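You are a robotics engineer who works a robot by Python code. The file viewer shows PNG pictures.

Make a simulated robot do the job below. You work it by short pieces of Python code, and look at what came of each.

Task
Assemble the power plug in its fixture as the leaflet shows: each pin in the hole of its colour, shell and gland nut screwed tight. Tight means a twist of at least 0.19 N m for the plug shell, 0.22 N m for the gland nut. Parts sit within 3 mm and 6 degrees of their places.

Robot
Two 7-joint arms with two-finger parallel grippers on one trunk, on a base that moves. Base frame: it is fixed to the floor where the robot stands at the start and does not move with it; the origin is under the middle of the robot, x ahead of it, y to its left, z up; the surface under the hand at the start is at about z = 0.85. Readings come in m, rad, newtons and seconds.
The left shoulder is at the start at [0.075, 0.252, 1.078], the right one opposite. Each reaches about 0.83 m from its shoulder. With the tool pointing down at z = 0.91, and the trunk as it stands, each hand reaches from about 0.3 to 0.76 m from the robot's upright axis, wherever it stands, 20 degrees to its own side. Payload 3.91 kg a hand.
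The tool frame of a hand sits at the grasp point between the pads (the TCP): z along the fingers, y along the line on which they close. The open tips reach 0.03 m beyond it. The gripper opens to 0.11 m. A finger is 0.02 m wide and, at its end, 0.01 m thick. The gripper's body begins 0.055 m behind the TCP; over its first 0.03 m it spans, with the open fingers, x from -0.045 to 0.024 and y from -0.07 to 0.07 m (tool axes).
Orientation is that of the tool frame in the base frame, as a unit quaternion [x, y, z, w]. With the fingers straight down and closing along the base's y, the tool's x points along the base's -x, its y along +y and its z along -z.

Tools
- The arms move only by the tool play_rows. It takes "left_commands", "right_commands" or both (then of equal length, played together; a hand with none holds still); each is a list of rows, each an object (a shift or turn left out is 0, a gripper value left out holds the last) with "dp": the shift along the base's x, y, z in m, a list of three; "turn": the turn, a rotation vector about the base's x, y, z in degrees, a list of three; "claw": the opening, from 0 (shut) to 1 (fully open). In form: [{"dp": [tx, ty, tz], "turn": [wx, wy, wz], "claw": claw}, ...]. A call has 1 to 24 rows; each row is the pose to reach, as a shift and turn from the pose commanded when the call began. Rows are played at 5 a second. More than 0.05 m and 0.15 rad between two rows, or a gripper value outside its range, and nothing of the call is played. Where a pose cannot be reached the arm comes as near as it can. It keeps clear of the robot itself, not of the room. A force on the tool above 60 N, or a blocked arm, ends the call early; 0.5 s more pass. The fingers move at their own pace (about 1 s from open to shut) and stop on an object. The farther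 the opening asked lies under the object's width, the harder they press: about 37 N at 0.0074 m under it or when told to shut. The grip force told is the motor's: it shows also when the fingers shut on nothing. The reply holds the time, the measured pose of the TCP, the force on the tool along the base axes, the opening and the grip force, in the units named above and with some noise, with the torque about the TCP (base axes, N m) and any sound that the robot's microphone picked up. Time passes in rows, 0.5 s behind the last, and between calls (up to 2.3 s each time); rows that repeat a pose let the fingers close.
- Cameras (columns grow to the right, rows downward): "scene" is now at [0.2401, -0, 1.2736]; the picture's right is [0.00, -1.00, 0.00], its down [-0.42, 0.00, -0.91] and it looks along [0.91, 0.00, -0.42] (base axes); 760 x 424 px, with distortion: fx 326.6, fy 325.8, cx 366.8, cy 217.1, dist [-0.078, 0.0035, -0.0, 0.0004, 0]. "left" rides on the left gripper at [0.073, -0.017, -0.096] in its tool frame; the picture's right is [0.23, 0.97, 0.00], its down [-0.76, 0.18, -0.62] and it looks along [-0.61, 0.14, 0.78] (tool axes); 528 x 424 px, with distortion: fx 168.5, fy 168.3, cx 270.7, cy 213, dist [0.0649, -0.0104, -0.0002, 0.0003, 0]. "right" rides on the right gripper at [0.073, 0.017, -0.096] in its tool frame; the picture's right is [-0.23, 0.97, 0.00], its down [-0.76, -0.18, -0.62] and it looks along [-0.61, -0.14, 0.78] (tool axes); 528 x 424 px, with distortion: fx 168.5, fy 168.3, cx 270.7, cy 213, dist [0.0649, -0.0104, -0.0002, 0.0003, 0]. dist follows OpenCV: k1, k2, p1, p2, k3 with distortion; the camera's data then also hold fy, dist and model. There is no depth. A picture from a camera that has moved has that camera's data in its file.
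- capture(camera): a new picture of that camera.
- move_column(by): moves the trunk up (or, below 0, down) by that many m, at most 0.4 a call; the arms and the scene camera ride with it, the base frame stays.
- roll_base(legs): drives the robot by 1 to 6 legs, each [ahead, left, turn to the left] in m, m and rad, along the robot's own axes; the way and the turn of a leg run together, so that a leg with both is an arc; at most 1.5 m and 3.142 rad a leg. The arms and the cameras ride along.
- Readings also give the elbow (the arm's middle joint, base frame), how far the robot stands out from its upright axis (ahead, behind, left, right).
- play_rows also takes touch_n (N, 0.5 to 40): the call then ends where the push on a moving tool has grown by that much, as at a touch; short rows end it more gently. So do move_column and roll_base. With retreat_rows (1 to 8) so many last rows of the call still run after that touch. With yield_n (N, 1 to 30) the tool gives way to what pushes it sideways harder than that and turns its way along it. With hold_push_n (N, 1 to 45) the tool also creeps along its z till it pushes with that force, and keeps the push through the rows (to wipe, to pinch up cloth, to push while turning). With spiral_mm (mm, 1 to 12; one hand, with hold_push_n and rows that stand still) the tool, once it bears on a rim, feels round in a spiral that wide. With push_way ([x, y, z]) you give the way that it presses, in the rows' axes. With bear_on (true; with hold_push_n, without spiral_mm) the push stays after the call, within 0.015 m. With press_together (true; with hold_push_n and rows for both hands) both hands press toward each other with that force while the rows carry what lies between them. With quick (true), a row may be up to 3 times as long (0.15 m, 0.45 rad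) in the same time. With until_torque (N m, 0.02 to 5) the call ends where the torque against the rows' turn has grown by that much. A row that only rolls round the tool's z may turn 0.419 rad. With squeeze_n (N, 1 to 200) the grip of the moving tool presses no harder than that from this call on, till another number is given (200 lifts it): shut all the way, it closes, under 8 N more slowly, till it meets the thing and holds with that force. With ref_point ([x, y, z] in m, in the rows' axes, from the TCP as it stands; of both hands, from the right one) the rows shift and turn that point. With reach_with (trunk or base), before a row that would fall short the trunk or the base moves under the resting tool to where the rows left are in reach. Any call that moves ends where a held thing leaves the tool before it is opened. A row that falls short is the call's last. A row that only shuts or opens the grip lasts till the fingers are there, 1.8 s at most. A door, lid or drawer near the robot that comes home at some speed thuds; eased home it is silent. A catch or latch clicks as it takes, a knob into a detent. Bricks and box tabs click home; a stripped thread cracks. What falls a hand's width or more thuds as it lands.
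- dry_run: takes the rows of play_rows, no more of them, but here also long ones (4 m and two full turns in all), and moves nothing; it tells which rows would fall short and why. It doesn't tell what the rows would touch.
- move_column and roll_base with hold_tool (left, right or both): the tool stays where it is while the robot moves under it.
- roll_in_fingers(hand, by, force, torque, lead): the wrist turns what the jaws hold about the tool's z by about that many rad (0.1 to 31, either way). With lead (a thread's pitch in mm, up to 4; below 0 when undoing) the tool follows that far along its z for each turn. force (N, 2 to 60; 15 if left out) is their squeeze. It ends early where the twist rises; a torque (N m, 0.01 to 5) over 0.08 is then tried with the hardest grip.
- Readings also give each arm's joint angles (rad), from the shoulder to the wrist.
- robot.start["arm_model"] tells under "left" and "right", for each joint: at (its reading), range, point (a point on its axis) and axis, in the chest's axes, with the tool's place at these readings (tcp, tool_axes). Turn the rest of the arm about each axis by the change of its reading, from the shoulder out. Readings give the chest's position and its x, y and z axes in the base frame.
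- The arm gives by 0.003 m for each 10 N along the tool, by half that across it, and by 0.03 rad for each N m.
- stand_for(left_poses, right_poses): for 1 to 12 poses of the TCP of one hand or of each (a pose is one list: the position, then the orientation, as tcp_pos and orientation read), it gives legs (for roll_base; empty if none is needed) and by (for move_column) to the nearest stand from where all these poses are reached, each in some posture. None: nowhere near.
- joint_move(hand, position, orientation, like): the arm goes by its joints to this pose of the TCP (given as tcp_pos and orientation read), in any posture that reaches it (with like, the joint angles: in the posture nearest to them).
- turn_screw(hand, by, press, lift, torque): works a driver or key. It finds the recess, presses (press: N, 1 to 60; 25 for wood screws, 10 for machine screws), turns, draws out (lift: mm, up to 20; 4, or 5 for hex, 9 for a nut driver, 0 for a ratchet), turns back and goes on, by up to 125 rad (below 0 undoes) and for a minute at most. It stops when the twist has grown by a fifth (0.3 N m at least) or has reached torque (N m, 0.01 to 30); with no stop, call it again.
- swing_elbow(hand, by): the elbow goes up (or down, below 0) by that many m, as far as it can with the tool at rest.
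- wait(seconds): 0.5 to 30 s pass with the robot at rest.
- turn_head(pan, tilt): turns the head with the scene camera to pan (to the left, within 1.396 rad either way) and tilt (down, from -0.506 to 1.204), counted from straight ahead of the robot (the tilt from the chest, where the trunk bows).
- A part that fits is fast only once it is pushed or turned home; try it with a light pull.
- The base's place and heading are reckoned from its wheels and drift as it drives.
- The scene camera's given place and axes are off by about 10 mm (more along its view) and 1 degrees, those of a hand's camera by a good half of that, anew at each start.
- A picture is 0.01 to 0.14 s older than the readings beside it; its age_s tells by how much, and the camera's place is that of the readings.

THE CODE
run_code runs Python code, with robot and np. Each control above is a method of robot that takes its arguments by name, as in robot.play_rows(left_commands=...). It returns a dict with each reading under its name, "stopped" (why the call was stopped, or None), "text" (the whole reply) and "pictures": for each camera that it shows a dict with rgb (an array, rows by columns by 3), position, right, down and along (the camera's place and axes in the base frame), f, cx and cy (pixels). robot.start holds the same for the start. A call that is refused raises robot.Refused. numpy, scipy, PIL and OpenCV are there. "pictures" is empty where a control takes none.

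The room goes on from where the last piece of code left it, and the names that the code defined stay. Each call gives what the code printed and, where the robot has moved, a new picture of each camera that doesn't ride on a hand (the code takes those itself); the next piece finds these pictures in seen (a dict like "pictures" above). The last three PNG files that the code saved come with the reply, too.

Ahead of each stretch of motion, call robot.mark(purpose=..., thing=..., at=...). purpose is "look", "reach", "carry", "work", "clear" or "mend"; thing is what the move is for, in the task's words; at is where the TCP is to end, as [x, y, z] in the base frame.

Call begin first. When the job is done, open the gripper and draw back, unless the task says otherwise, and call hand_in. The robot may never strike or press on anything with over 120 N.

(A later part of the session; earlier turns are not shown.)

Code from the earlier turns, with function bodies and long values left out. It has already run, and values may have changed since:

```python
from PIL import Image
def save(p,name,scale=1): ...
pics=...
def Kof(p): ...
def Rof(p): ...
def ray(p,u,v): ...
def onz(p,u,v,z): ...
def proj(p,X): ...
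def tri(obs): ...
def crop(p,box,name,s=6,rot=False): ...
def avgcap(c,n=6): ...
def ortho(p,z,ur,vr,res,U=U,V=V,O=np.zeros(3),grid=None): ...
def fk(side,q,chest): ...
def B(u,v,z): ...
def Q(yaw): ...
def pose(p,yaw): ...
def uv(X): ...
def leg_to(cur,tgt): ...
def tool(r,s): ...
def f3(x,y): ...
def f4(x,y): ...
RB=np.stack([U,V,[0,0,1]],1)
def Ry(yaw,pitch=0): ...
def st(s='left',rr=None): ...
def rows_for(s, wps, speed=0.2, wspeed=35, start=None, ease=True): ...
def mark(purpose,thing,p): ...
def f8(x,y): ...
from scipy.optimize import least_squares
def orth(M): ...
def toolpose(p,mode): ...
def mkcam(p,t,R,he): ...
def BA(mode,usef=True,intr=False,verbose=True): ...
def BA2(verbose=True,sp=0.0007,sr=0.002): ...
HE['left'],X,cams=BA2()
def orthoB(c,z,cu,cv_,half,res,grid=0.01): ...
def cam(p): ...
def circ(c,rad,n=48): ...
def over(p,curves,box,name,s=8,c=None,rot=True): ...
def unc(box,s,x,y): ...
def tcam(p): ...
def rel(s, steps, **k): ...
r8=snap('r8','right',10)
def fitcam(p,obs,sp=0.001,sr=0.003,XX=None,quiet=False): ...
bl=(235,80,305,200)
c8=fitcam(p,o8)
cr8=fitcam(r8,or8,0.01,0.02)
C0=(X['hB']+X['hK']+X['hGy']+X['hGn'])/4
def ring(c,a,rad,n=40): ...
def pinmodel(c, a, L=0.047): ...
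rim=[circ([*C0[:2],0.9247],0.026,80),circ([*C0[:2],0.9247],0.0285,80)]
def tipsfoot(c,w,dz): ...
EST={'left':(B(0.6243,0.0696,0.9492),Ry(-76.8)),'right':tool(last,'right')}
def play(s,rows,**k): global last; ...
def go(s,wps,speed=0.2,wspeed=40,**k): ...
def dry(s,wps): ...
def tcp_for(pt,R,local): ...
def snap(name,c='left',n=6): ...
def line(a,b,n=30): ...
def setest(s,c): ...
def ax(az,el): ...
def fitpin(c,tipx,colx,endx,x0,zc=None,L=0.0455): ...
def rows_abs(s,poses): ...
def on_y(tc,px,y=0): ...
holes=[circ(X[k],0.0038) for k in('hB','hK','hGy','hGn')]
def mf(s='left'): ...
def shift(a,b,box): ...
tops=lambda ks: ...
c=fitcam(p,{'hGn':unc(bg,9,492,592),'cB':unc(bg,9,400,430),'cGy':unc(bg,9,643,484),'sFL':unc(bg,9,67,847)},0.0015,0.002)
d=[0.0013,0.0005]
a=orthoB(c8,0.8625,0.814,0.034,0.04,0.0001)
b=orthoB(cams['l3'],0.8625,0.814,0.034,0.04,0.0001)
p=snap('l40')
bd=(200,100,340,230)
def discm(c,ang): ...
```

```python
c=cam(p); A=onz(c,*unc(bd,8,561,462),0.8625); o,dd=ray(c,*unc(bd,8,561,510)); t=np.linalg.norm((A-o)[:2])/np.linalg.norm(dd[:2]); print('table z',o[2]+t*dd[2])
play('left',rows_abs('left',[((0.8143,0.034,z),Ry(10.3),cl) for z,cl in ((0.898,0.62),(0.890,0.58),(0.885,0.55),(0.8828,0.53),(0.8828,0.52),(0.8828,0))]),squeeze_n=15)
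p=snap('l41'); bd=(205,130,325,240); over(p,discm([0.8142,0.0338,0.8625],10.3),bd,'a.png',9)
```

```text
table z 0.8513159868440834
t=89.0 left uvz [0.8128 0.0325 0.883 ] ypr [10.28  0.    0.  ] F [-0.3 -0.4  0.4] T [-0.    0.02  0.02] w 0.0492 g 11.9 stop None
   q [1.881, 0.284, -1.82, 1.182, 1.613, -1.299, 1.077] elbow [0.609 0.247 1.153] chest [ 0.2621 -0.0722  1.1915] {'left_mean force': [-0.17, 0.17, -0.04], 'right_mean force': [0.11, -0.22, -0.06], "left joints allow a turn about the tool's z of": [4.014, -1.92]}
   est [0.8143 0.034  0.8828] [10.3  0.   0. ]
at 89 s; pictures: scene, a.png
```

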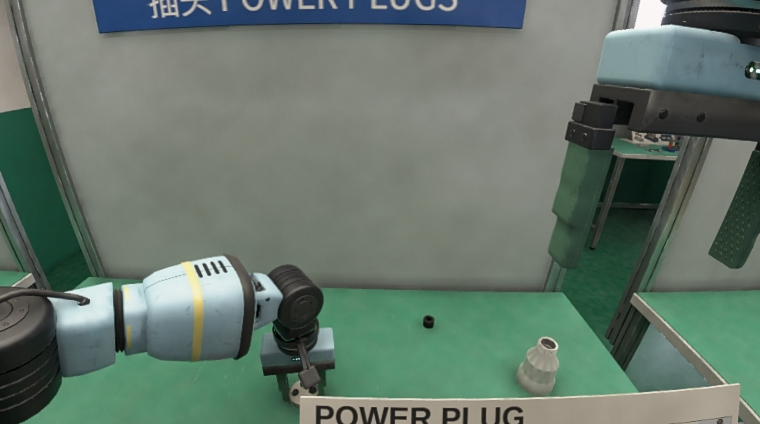

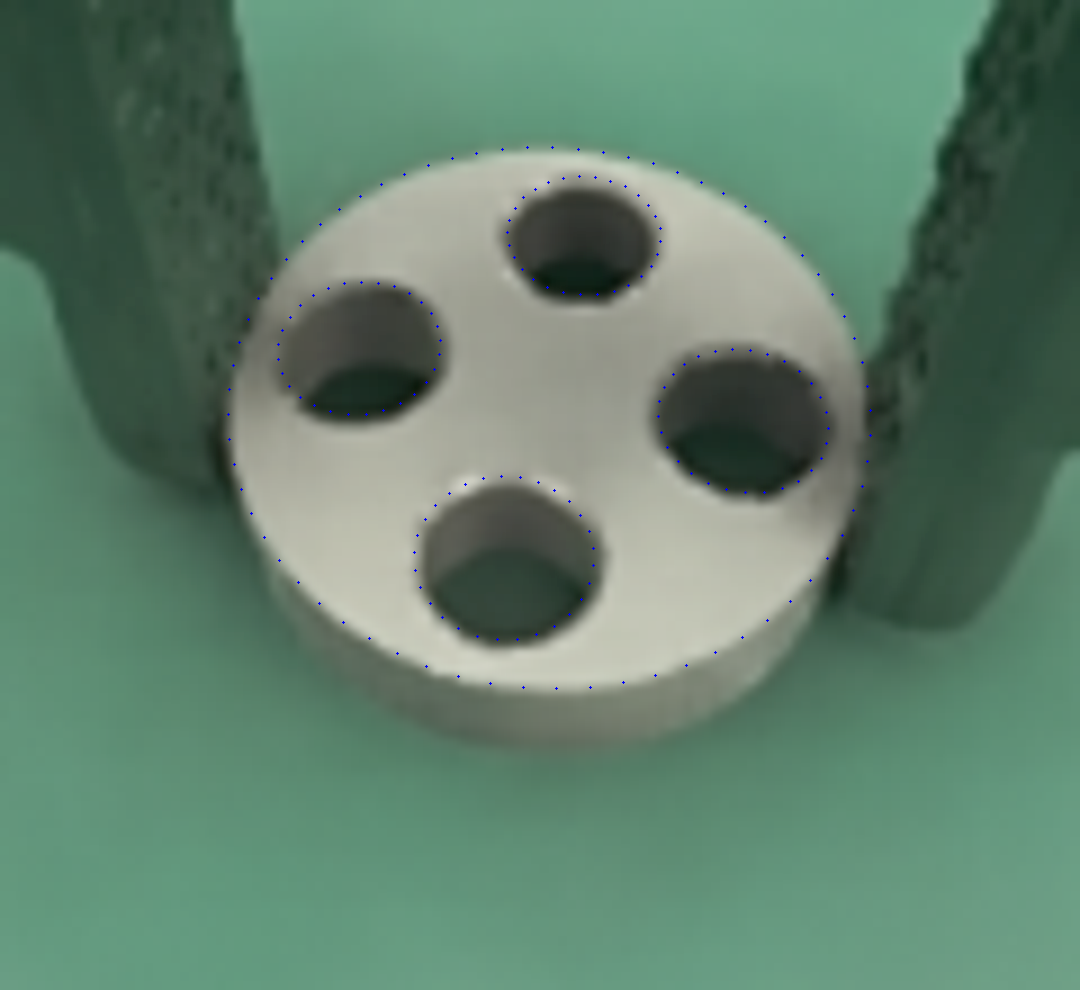

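```python
mark('carry','white pin disc',(0.6201,0.0674,0.956))
go('left',[((0.8135,0.034,0.905),Ry(10),None),((0.77,0.043,0.972),Ry(7),None),((0.69,0.058,1.0),Ry(2.5),None),((0.625,0.067,0.998),Ry(0),None),((0.6197,0.0678,0.987),Ry(0),None)],speed=0.12)
p=snap('l42'); bd2=(195,90,335,230); over(p,rim+[[RB@X[k] for k in('sFL','sFR','sBL','fFL','fFR')]],bd2,'a.png',8)
```

```text
t=91.8 left uvz [0.6176 0.0661 0.9863] ypr [ 0.23  0.19 -0.17] F [-0.5  0.5  0.6] T [-0.01  0.02 -0.01] w 0.0492 g 12.3 stop None
   q [2.121, 0.674, -1.784, 2.155, 1.627, -1.408, 1.464] elbow [0.553 0.364 1.226] chest [ 0.2633 -0.0729  1.1915] {"left joints allow a turn about the tool's z of": [4.363, -1.571]}
   est [0.6197 0.0678 0.987 ] [0. 0. 0.]
at 92 s; pictures: scene, a.png
```

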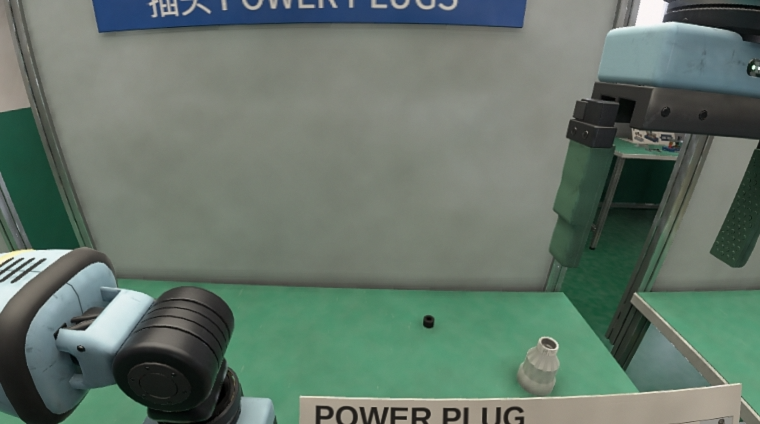

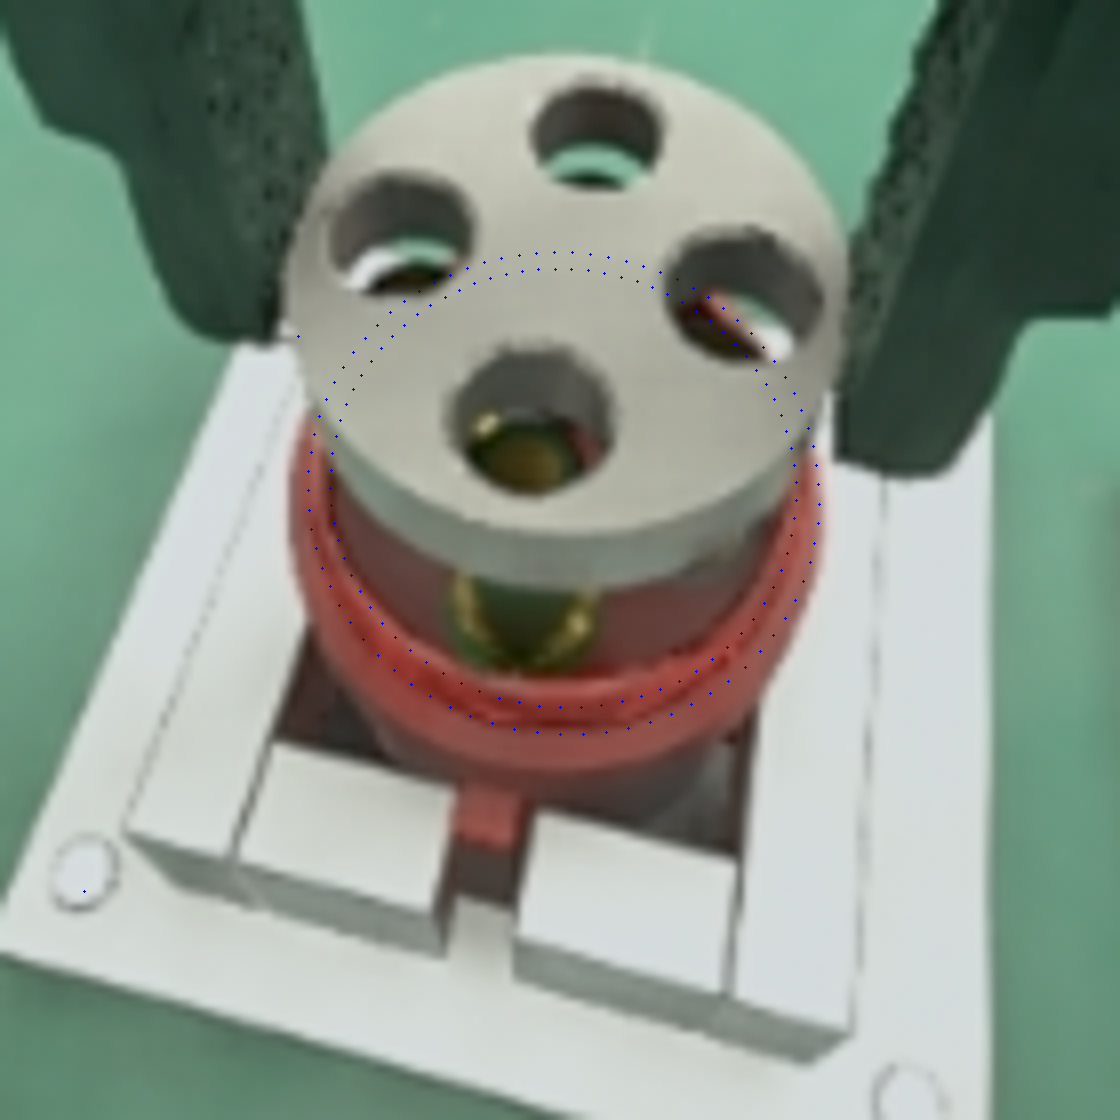

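```python
b39=(220,85,320,200)
o39={'tB':unc(b39,9,307,205),'tK':unc(b39,9,503,99),'tGy':unc(b39,9,629,277),'tGn':unc(b39,9,425,401)}
c39=fitcam(pics['l39'],o39,0.001,0.002)
for k in o39: print(k,uv(onz(c39,*o39[k],0.9498))-X[k])
print('wall z',uv(tri([(c39,*unc(b39,9,435,742)),(cams['l3'],*f3(951,524)),(c8,*unc(bl,10,622,531))][:1]+[(cams['l3'],*f3(951,524))])[0]), uv(tri([(c39,*unc(b39,9,155,657)),(c8,*unc(bl,10,605,735))])[0]))
zw=uv(tri([(c39,*unc(b39,9,155,657)),(c8,*unc(bl,10,605,735))])[0])[2]
W39={'w1':(155,657),'w2':(349,717),'w3':(435,742),'w4':(654,802)}
for k,v in W39.items(): X[k]=uv(onz(c39,*unc(b39,9,*v),zw)); print(k,X[k])
o42={'w1':(273,741),'w2':(454,790),'w3':(536,810),'w4':(738,859),'tGn':(525,474),'sFL':(86,872),'cGn':(523,612)}
c=fitcam(p,{k:unc(bd2,8,*v) for k,v in o42.items()},0.0015,0.002)
zt=c['tcp'][2]-0.0208
for k,v in {'tK':(597,136),'tB':(402,234),'tGy':(742,295),'tGn':(532,419)}.items(): print(k,uv(onz(c,*unc(bd2,8,*v),zt))-X[k])
print([onz(tcam(p),*unc(bd,9,*v),0.0208) for v in((581,245),(362,352),(741,422),(511,562))])
print([onz(tcam(p),*unc(bd2,8,*v),0.0208) for v in((597,136),(402,234),(742,295),(532,419))])
```

```text
fit d [-0.0003 -0.0003  0.0006  0.      0.0001  0.0001] res px [ 0.1  0.2  0.2 -0.  -0.2 -0.1  0.  -0.1] true tcp [0.6247 0.0657 1.0006]
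tB [-0.0001 -0.0001 -0.    ]
tK [ 0.0001 -0.0002 -0.    ]
tGy [ 0.      0.0002 -0.    ]
tGn [ 0.0001  0.     -0.    ]
wall z [0.5888 0.063  0.9004] [0.5908 0.0962 0.8905]
w1 [0.5907 0.0962 0.8905]
w2 [0.5903 0.0733 0.8905]
w3 [0.5903 0.0636 0.8905]
w4 [0.5908 0.0397 0.8905]
fit d [-0.002  -0.0012  0.0013  0.001   0.0023 -0.0005] res px [-0.1 -0.3  0.1 -0.4  0.5 -0.4  0.5 -0.4 -0.2 -0.5 -0.2 -0.1 -0.6  2. ] true tcp [0.6177 0.0666 0.9883]
tK [-0.0032 -0.001   0.0176]
tB [-0.0028 -0.0012  0.0176]
tGy [-0.0026 -0.0011  0.0176]
tGn [-0.0028 -0.0012  0.0177]
[array([-0.0144, -0.0001,  0.0208]), array([0.0003, 0.015 , 0.0208]), array([ 0.0001, -0.0155,  0.0208]), array([ 0.0157, -0.0007,  0.0208])]
[array([-0.0147, -0.0001,  0.0208]), array([0.0004, 0.015 , 0.0208]), array([ 0.0001, -0.0158,  0.0208]), array([ 0.0157, -0.0005,  0.0208])]
at 92 s; pictures: none, as the robot has not moved
```

```python
setest('left',c)
rel('left',[(0.0028,0.0011,-z) for z in (0.001,0.003,0.005,0.007,0.009,0.012,0.016,0.020,0.024,0.028,0.031,0.033,0.035,0.037)],touch_n=4)
p=snap('l43'); bd3=(195,110,335,250); over(p,rim+tops(['hB','hGy','hK','hGn'])+[[RB@X[k] for k in('sFL','sFR','w1','w2','w3','w4')]],bd3,'a.png',8)
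```

```text
t=93.4 left uvz [0.6232 0.0669 0.983 ] ypr [ 0.23  0.19 -0.17] F [-0.1  0.6 -0.2] T [-0.   -0.01  0.  ] w 0.0492 g 11.9 stop stopped in row 5 (left hand): the force on the tool changed by as much as was asked; the commanded pose now lies on the row's line, as far along as the tool got
   q [2.11, 0.675, -1.785, 2.14, 1.618, -1.407, 1.45] elbow [0.556 0.364 1.224] chest [ 0.2629 -0.073   1.1914] {"left joints allow a turn about the tool's z of": [4.363, -1.571], 'stopped in row 5 (left hand)': "the force on the tool changed by as much as was asked; the commanded pose now lies on the row's line, as far along as the tool got"}
   est [0.6205 0.0677 0.983 ] [0. 0. 0.]
at 93 s; pictures: scene, a.png
```

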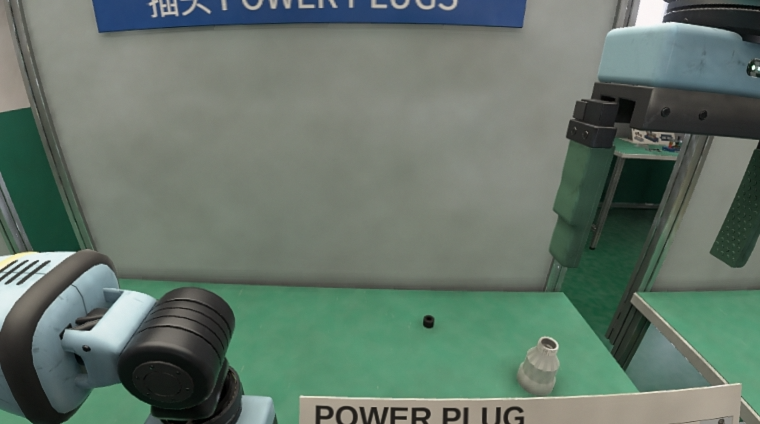

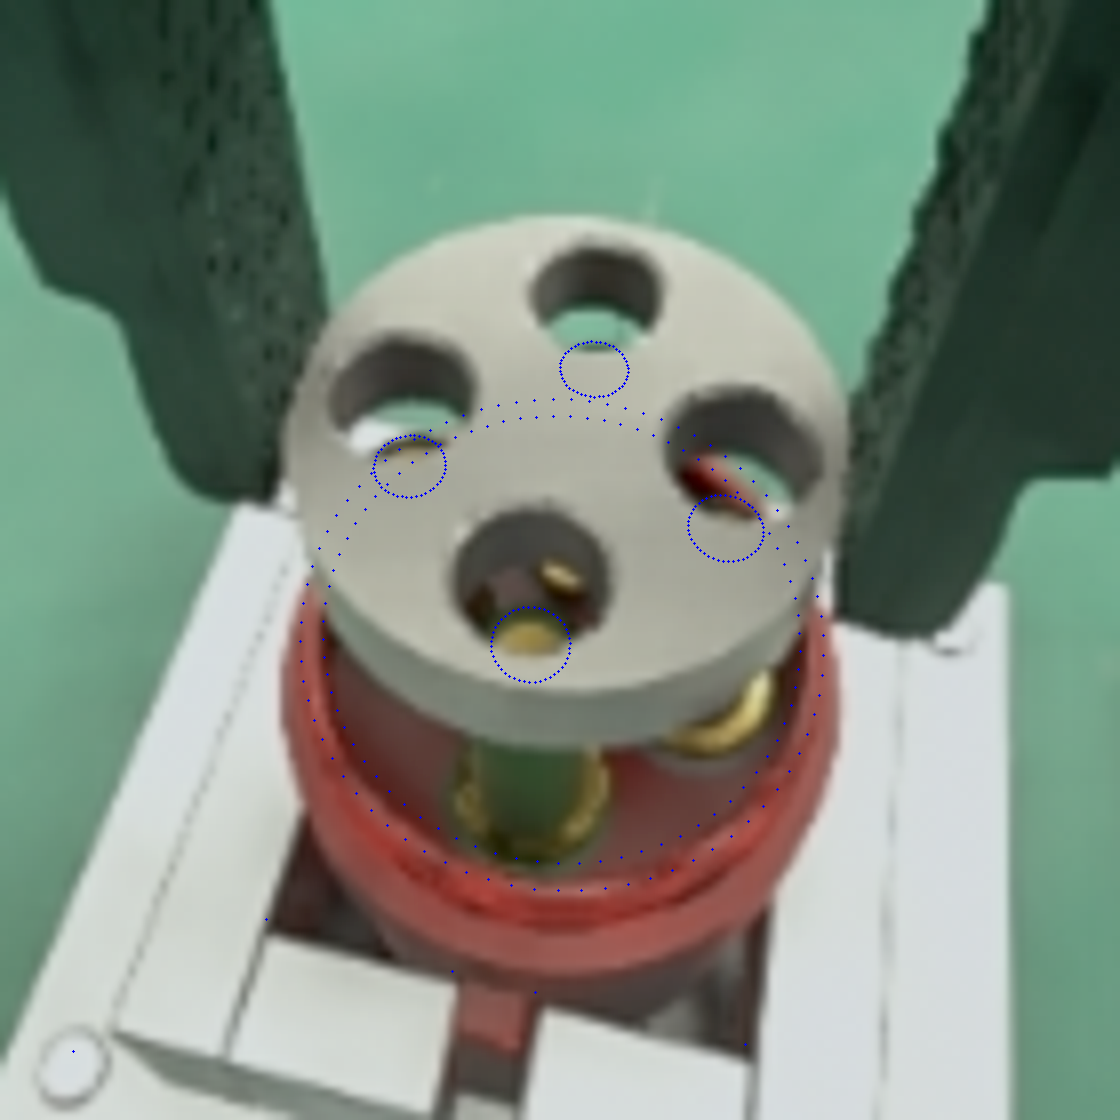

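```python
o43={'w1':(269,933),'w2':(459,987),'w3':(543,1007),'w4':(750,1060),'sFL':(72,1066)}
c=fitcam(p,{k:unc(bd3,8,*v) for k,v in o43.items()},0.0015,0.002)
zt=c['tcp'][2]-0.0208
e=np.mean([uv(onz(c,*unc(bd2,8,*v),zt))-X[k] for k,v in {'tK':(597,136),'tB':(402,234),'tGy':(742,295),'tGn':(532,419)}.items()],0); print(e)
setest('left',c); d=-0.65*e
rel('left',[(d[0],d[1],-z) for z in (-0.0005,0.001,0.003,0.005,0.008,0.012,0.016,0.020,0.024,0.027,0.029,0.031)],touch_n=4)
p=snap('l44'); over(p,rim+tops(['hB','hGy','hK','hGn'])+[[RB@X[k] for k in('sFL','sFR','w1','w2','w3','w4')]],bd3,'a.png',8)
```

```text
fit d [ 0.0014  0.001  -0.0004 -0.0005 -0.0006 -0.0004] res px [-0.  -0.1  0.2  0.1  0.3 -0.1 -0.3 -0.  -0.2  0. ] true tcp [0.6219 0.0687 0.9826]
[0.0014 0.0009 0.012 ]
t=96.2 left uvz [0.6212 0.0678 0.9563] ypr [ 0.23  0.19 -0.17] F [ 0.3 -0.6 -1.2] T [0.01 0.   0.01] w 0.0492 g 11.7 stop stopped in row 12 (left hand): the force on the tool changed by as much as was asked; the commanded pose now lies on the row's line, as far along as the tool got
   q [2.059, 0.67, -1.812, 2.138, 1.553, -1.377, 1.463] elbow [0.557 0.365 1.206] chest [ 0.2629 -0.073   1.1915] {"left joints allow a turn about the tool's z of": [4.363, -1.571], 'stopped in row 12 (left hand)': "the force on the tool changed by as much as was asked; the commanded pose now lies on the row's line, as far along as the tool got"}
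   est [0.621  0.0681 0.9563] [0. 0. 0.]
at 96 s; pictures: scene, a.png
```

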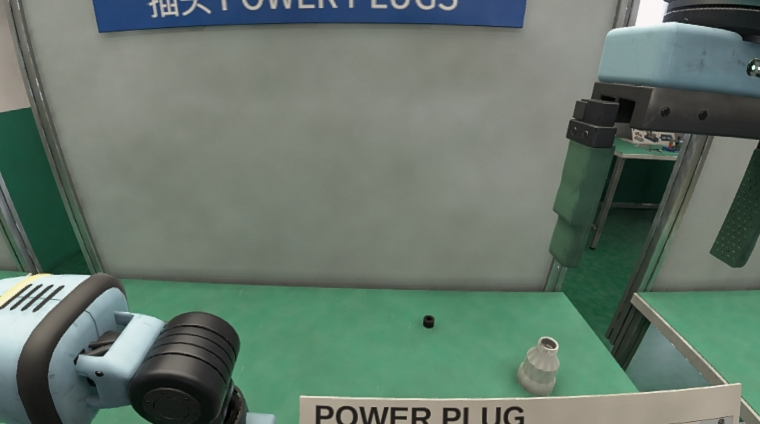

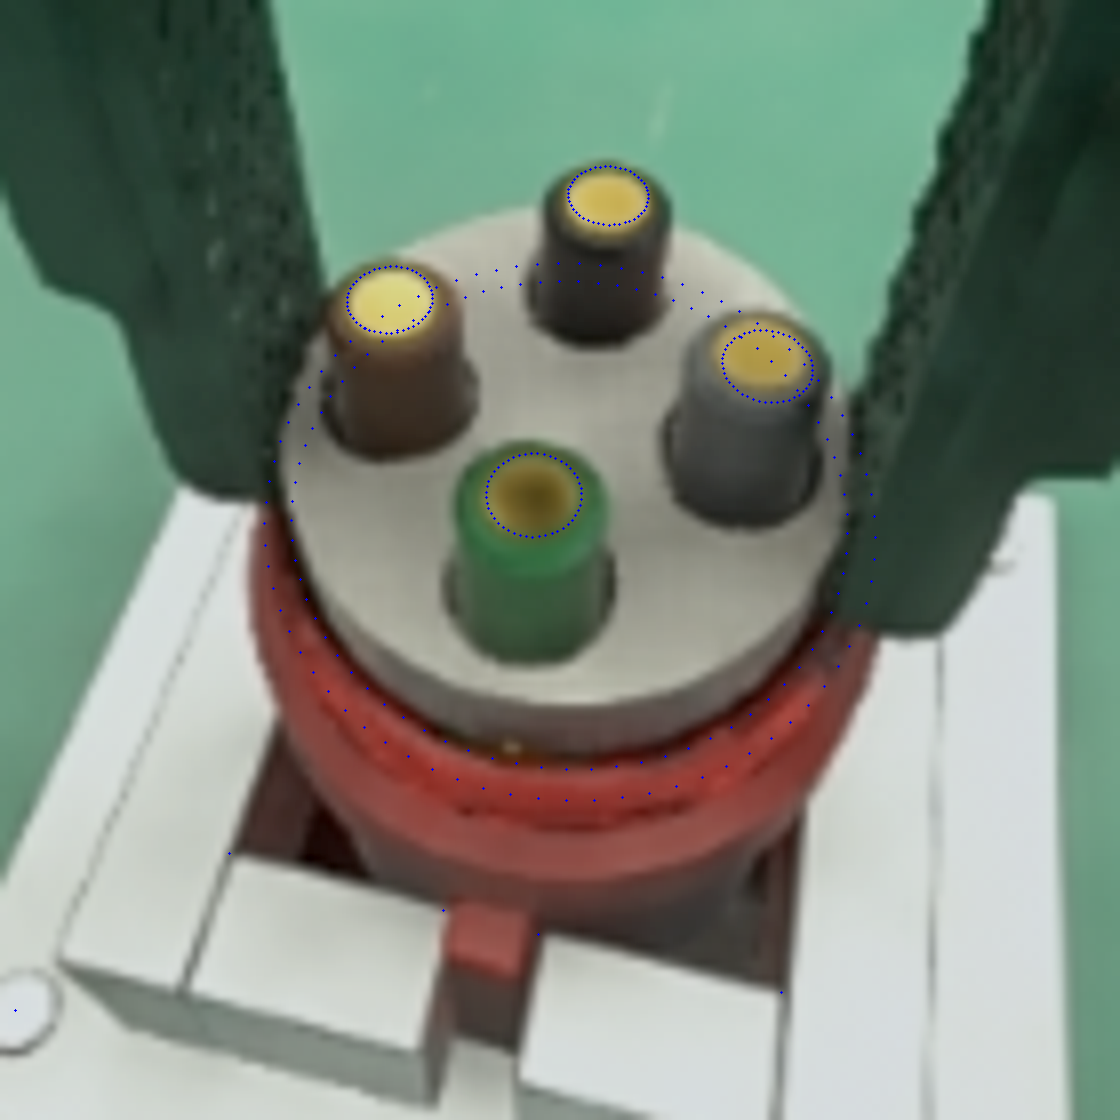

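```python
rel('left',[(-0.0009,-0.0004,0),(-0.0009,-0.0004,-0.001),(-0.0009,-0.0004,-0.0015),(-0.0009,-0.0004,-0.0012,0,0.56)])
p=snap('l45'); over(p,rim+tops(['hB','hGy','hK','hGn'])+[circ([*C0[:2],0.9302],0.025,70)],bd3,'a.png',8)
```

```text
t=97.3 left uvz [0.6213 0.0677 0.9558] ypr [ 0.23  0.19 -0.17] F [0.7 0.2 0.6] T [ 0.    0.01 -0.02] w 0.0615 g 0.0 stop None
   q [2.058, 0.668, -1.812, 2.138, 1.552, -1.377, 1.463] elbow [0.557 0.365 1.206] chest [ 0.263  -0.073   1.1915] {"left joints allow a turn about the tool's z of": [4.363, -1.396]}
   est [0.6201 0.0677 0.9551] [0. 0. 0.]
at 97 s; pictures: scene, a.png
```

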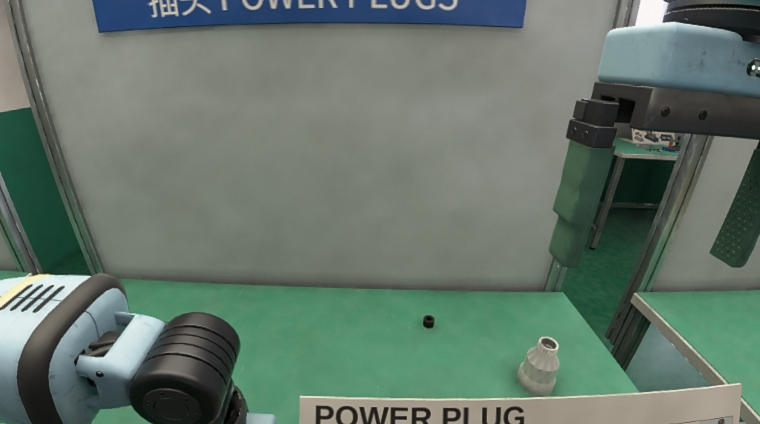

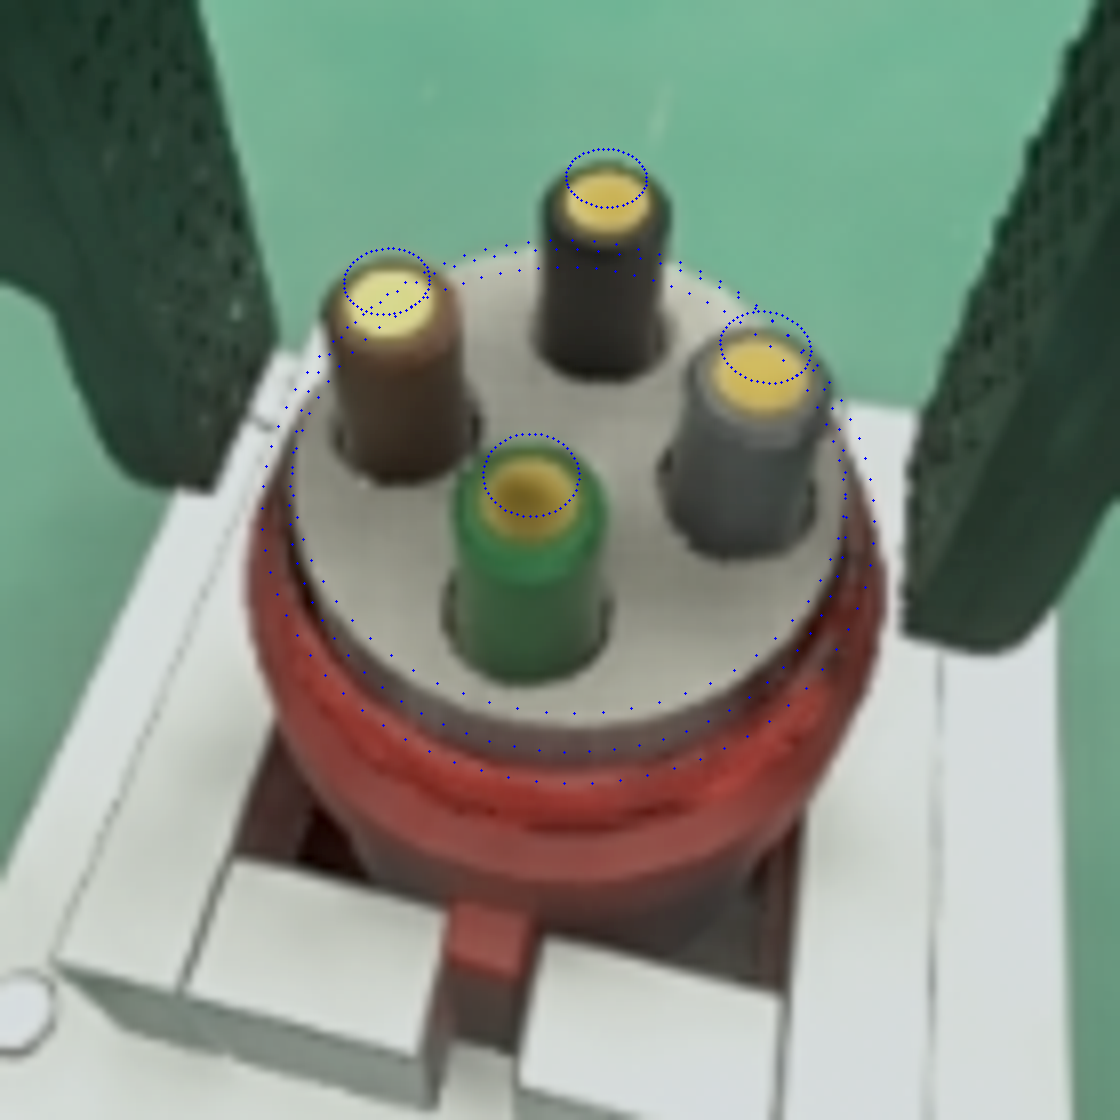

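```python
c=fitcam(p,{k:unc(bd3,8,*v) for k,v in {'tK':(606,202),'tB':(388,304),'tGy':(761,377),'tGn':(528,502),'w1':(233,857),'w2':(448,914),'w3':(545,938),'w4':(782,999)}.items()},0.0015,0.002)
c45=c
E=[(570,727),(450,706),(360,645),(300,545),(291,490),(305,415),(500,253),(700,280),(843,510),(820,605),(750,683),(660,718)]
def fitcirc(c,px,rad,x0):
    def f(x): return [np.linalg.norm(uv(onz(c,*q,x[2]))[:2]-x[:2])-rad for q in px]
    s=least_squares(f,x0,x_scale='jac'); return s.x,s.fun*1000
print(fitcirc(c,[unc(bd3,8,*q) for q in E],0.025,[0.62,0.067,0.93]))
over(p,rim+[circ([*C0[:2],0.931],0.025,70)],bd3,'a.png',8,c)
r45=snap('r45','right',16)
over(r45,rim+[circ([*C0[:2],0.931],0.025,70)],(420,40,475,85),'b.png',18,cr8)
```

```text
fit d [0.0011 0.0002 0.002  0.0047 0.0011 0.0001] res px [-0.  -0.1 -0.1 -0.4 -0.4  0.5 -0.4 -0.   0.1 -0.1  0.4 -0.1  0.7 -0.1  0.   0.4] true tcp [0.6212 0.0679 0.9571]
(array([0.6199, 0.0674, 0.9323]), array([-0.2248,  0.0961,  0.0124, -0.0494, -0.026 , -0.1932,  0.3479, -0.1255, -0.4632,  0.1858,  0.443 , -0.0304]))
at 97 s; pictures: a.png, b.png
```

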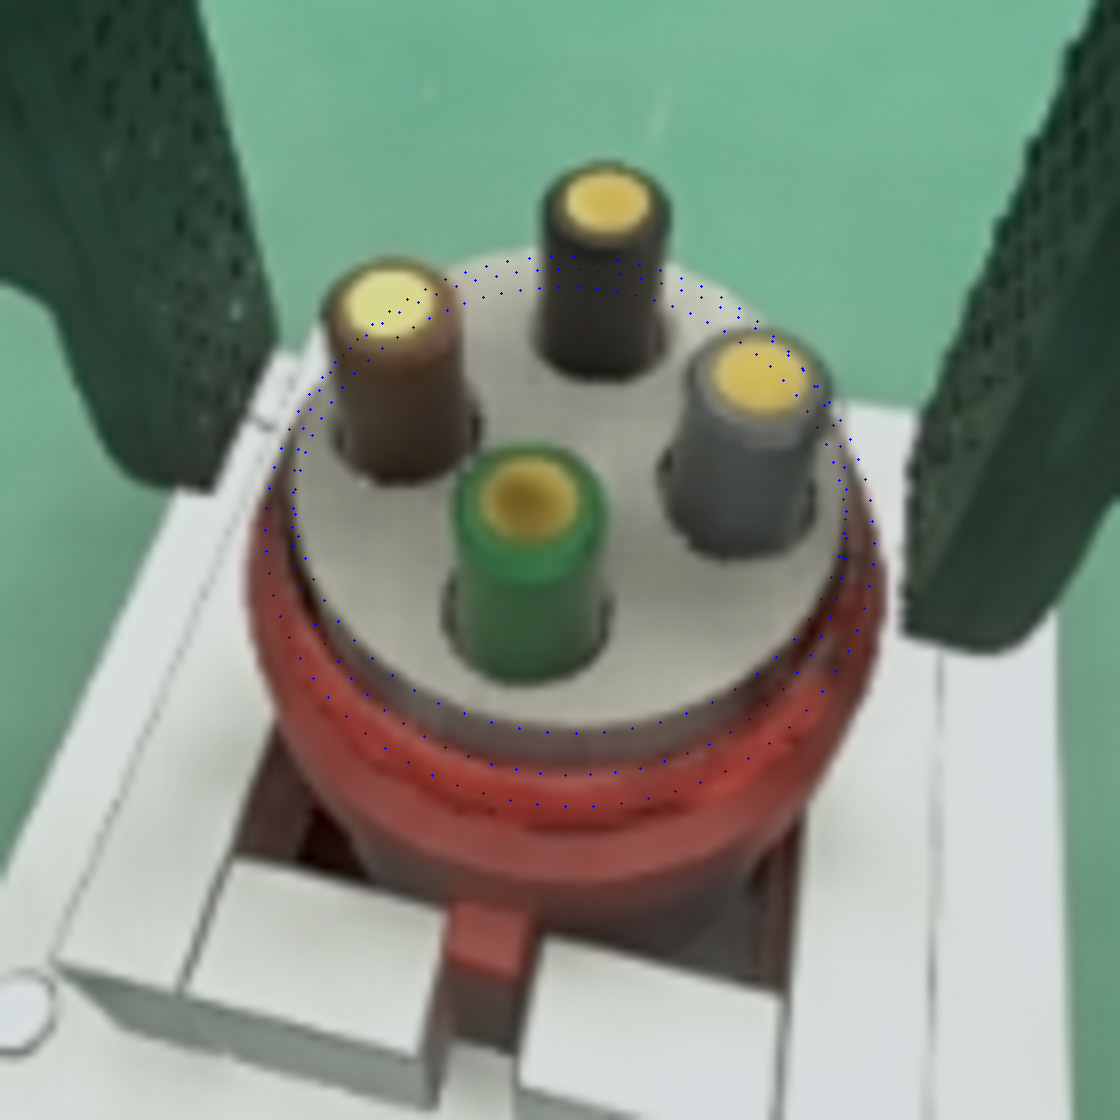

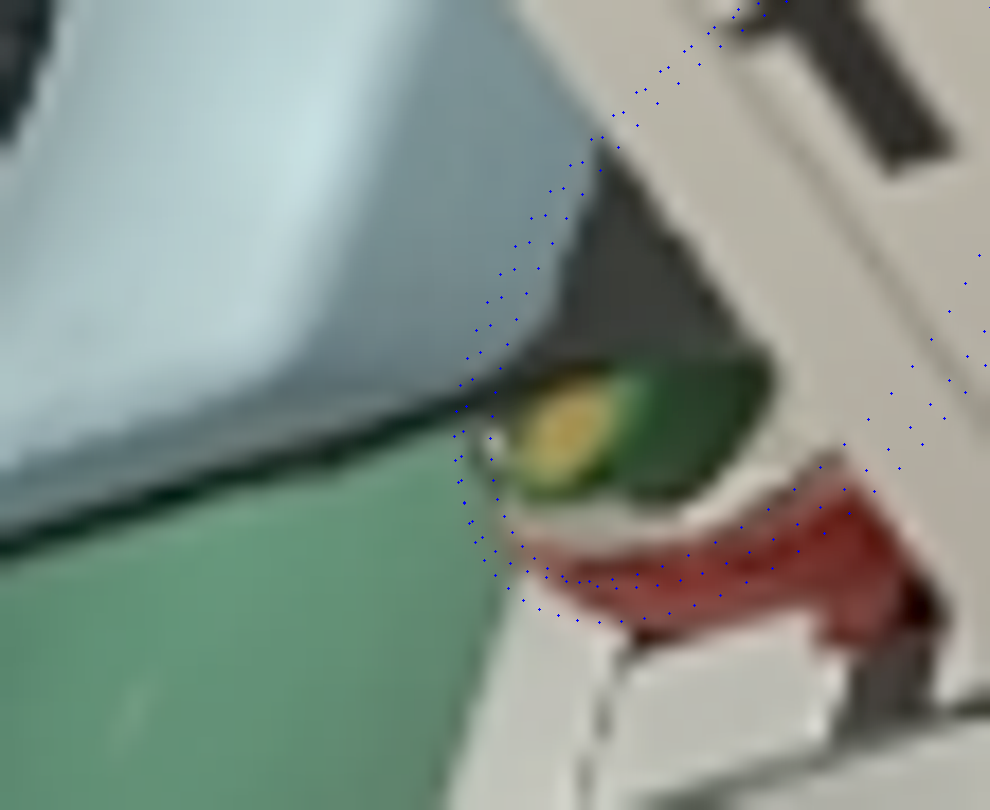

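```python
EST['left']=(B(0.6212,0.0679,0.9565),EST['left'][1])
mark('work','white pin disc',(0.6201,0.0674,0.960))
ps=[((0.6203,0.0675,z),Ry(y),cl) for z,y,cl in ((0.962,-4,0.56),(0.967,-12,0.53),(0.968,-20,0.5),(0.968,-28,0.47),(0.968,-36,0.44),(0.968,-43,0.39),(0.968,-45,0.355))]
play('left',rows_abs('left',ps))
rel('left',[(0,0,-z) for z in (0.003,0.005,0.007,0.009,0.011)],touch_n=4)
p=snap('l46'); over(p,rim+tops(['hB','hGy','hK','hGn'])+[circ([*C0[:2],0.931],0.025,70)],bd3,'a.png',7)
```

```text
t=99.2 left uvz [0.6191 0.068  0.9679] ypr [-45.17   0.12  -0.23] F [ 0.6 -0.5  0.5] T [-0.04  0.03 -0.03] w 0.0404 g 0.0 stop None
   q [2.065, 0.675, -1.789, 2.145, 1.573, -1.398, 0.67] elbow [0.558 0.364 1.213] chest [ 0.261  -0.0708  1.1918] {"left joints allow a turn about the tool's z of": [3.665, -2.269]}
   est [0.6203 0.0675 0.968 ] [-45.   0.   0.]
t=100.7 left uvz [0.6198 0.0665 0.9599] ypr [-45.17   0.12  -0.23] F [ 0.3  0.1 -0.3] T [-0.01 -0.03  0.01] w 0.0404 g 0.0 stop stopped in row 5 (left hand): the force on the tool changed by as much as was asked; the commanded pose now lies on the row's line, as far along as the tool got
   q [2.049, 0.672, -1.794, 2.142, 1.555, -1.391, 0.674] elbow [0.556 0.362 1.207] chest [ 0.261  -0.0708  1.1918] {"left joints allow a turn about the tool's z of": [3.665, -2.269], 'stopped in row 5 (left hand)': "the force on the tool changed by as much as was asked; the commanded pose now lies on the row's line, as far along as the tool got"}
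   est [0.6203 0.0675 0.9599] [-45.   0.   0.]
at 101 s; pictures: scene, a.png
```

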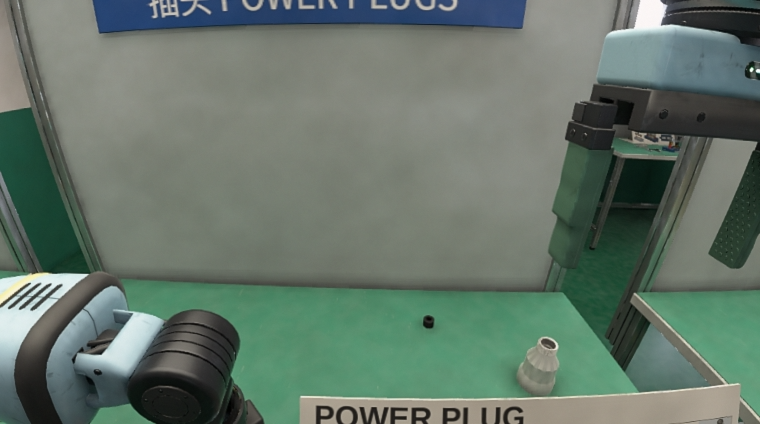

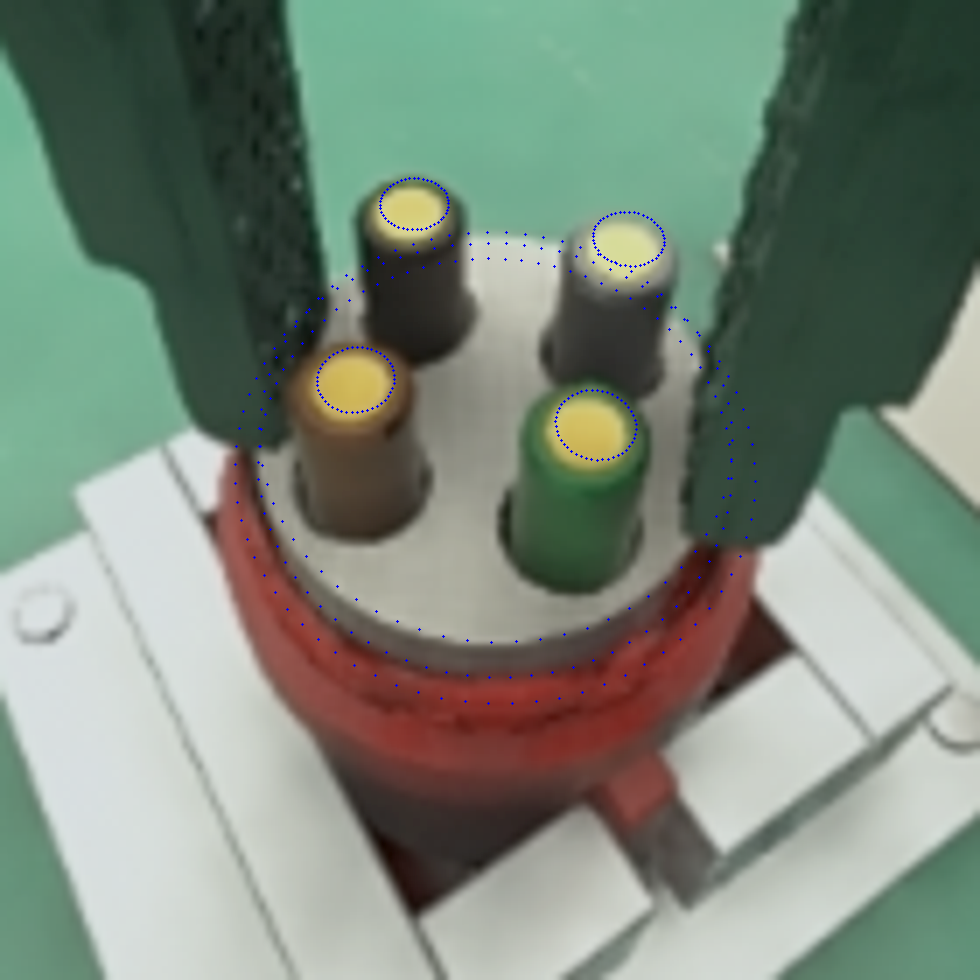

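```python
rel('left',[(0,0,-0.004),(0,0,-0.007),(0,0,-0.007)])
p=snap('l47'); over(p,rim+tops(['hB','hGy','hK','hGn'])+[circ([*C0[:2],0.931],0.025,70)],bd3,'a.png',7,cam(pics['l46']))
crop(pics['l26'],(0,0,528,300),'b.png',3,True)
crop(pics['l20'],(0,0,528,300),'c.png',3,True)
```

```text
t=101.3 left uvz [0.6198 0.0663 0.9598] ypr [-45.07  -0.09   0.07] F [-1.9  2.4 18.2] T [0.14 0.04 0.  ] w 0.0405 g 0.5 stop None
   q [2.047, 0.67, -1.794, 2.14, 1.55, -1.393, 0.675] elbow [0.557 0.364 1.205] chest [ 0.2608 -0.0723  1.1926] {"left joints allow a turn about the tool's z of": [3.665, -2.269]}
   est [0.6203 0.0675 0.9529] [-45.   0.   0.]
at 101 s; pictures: scene, a.png, b.png, c.png
```

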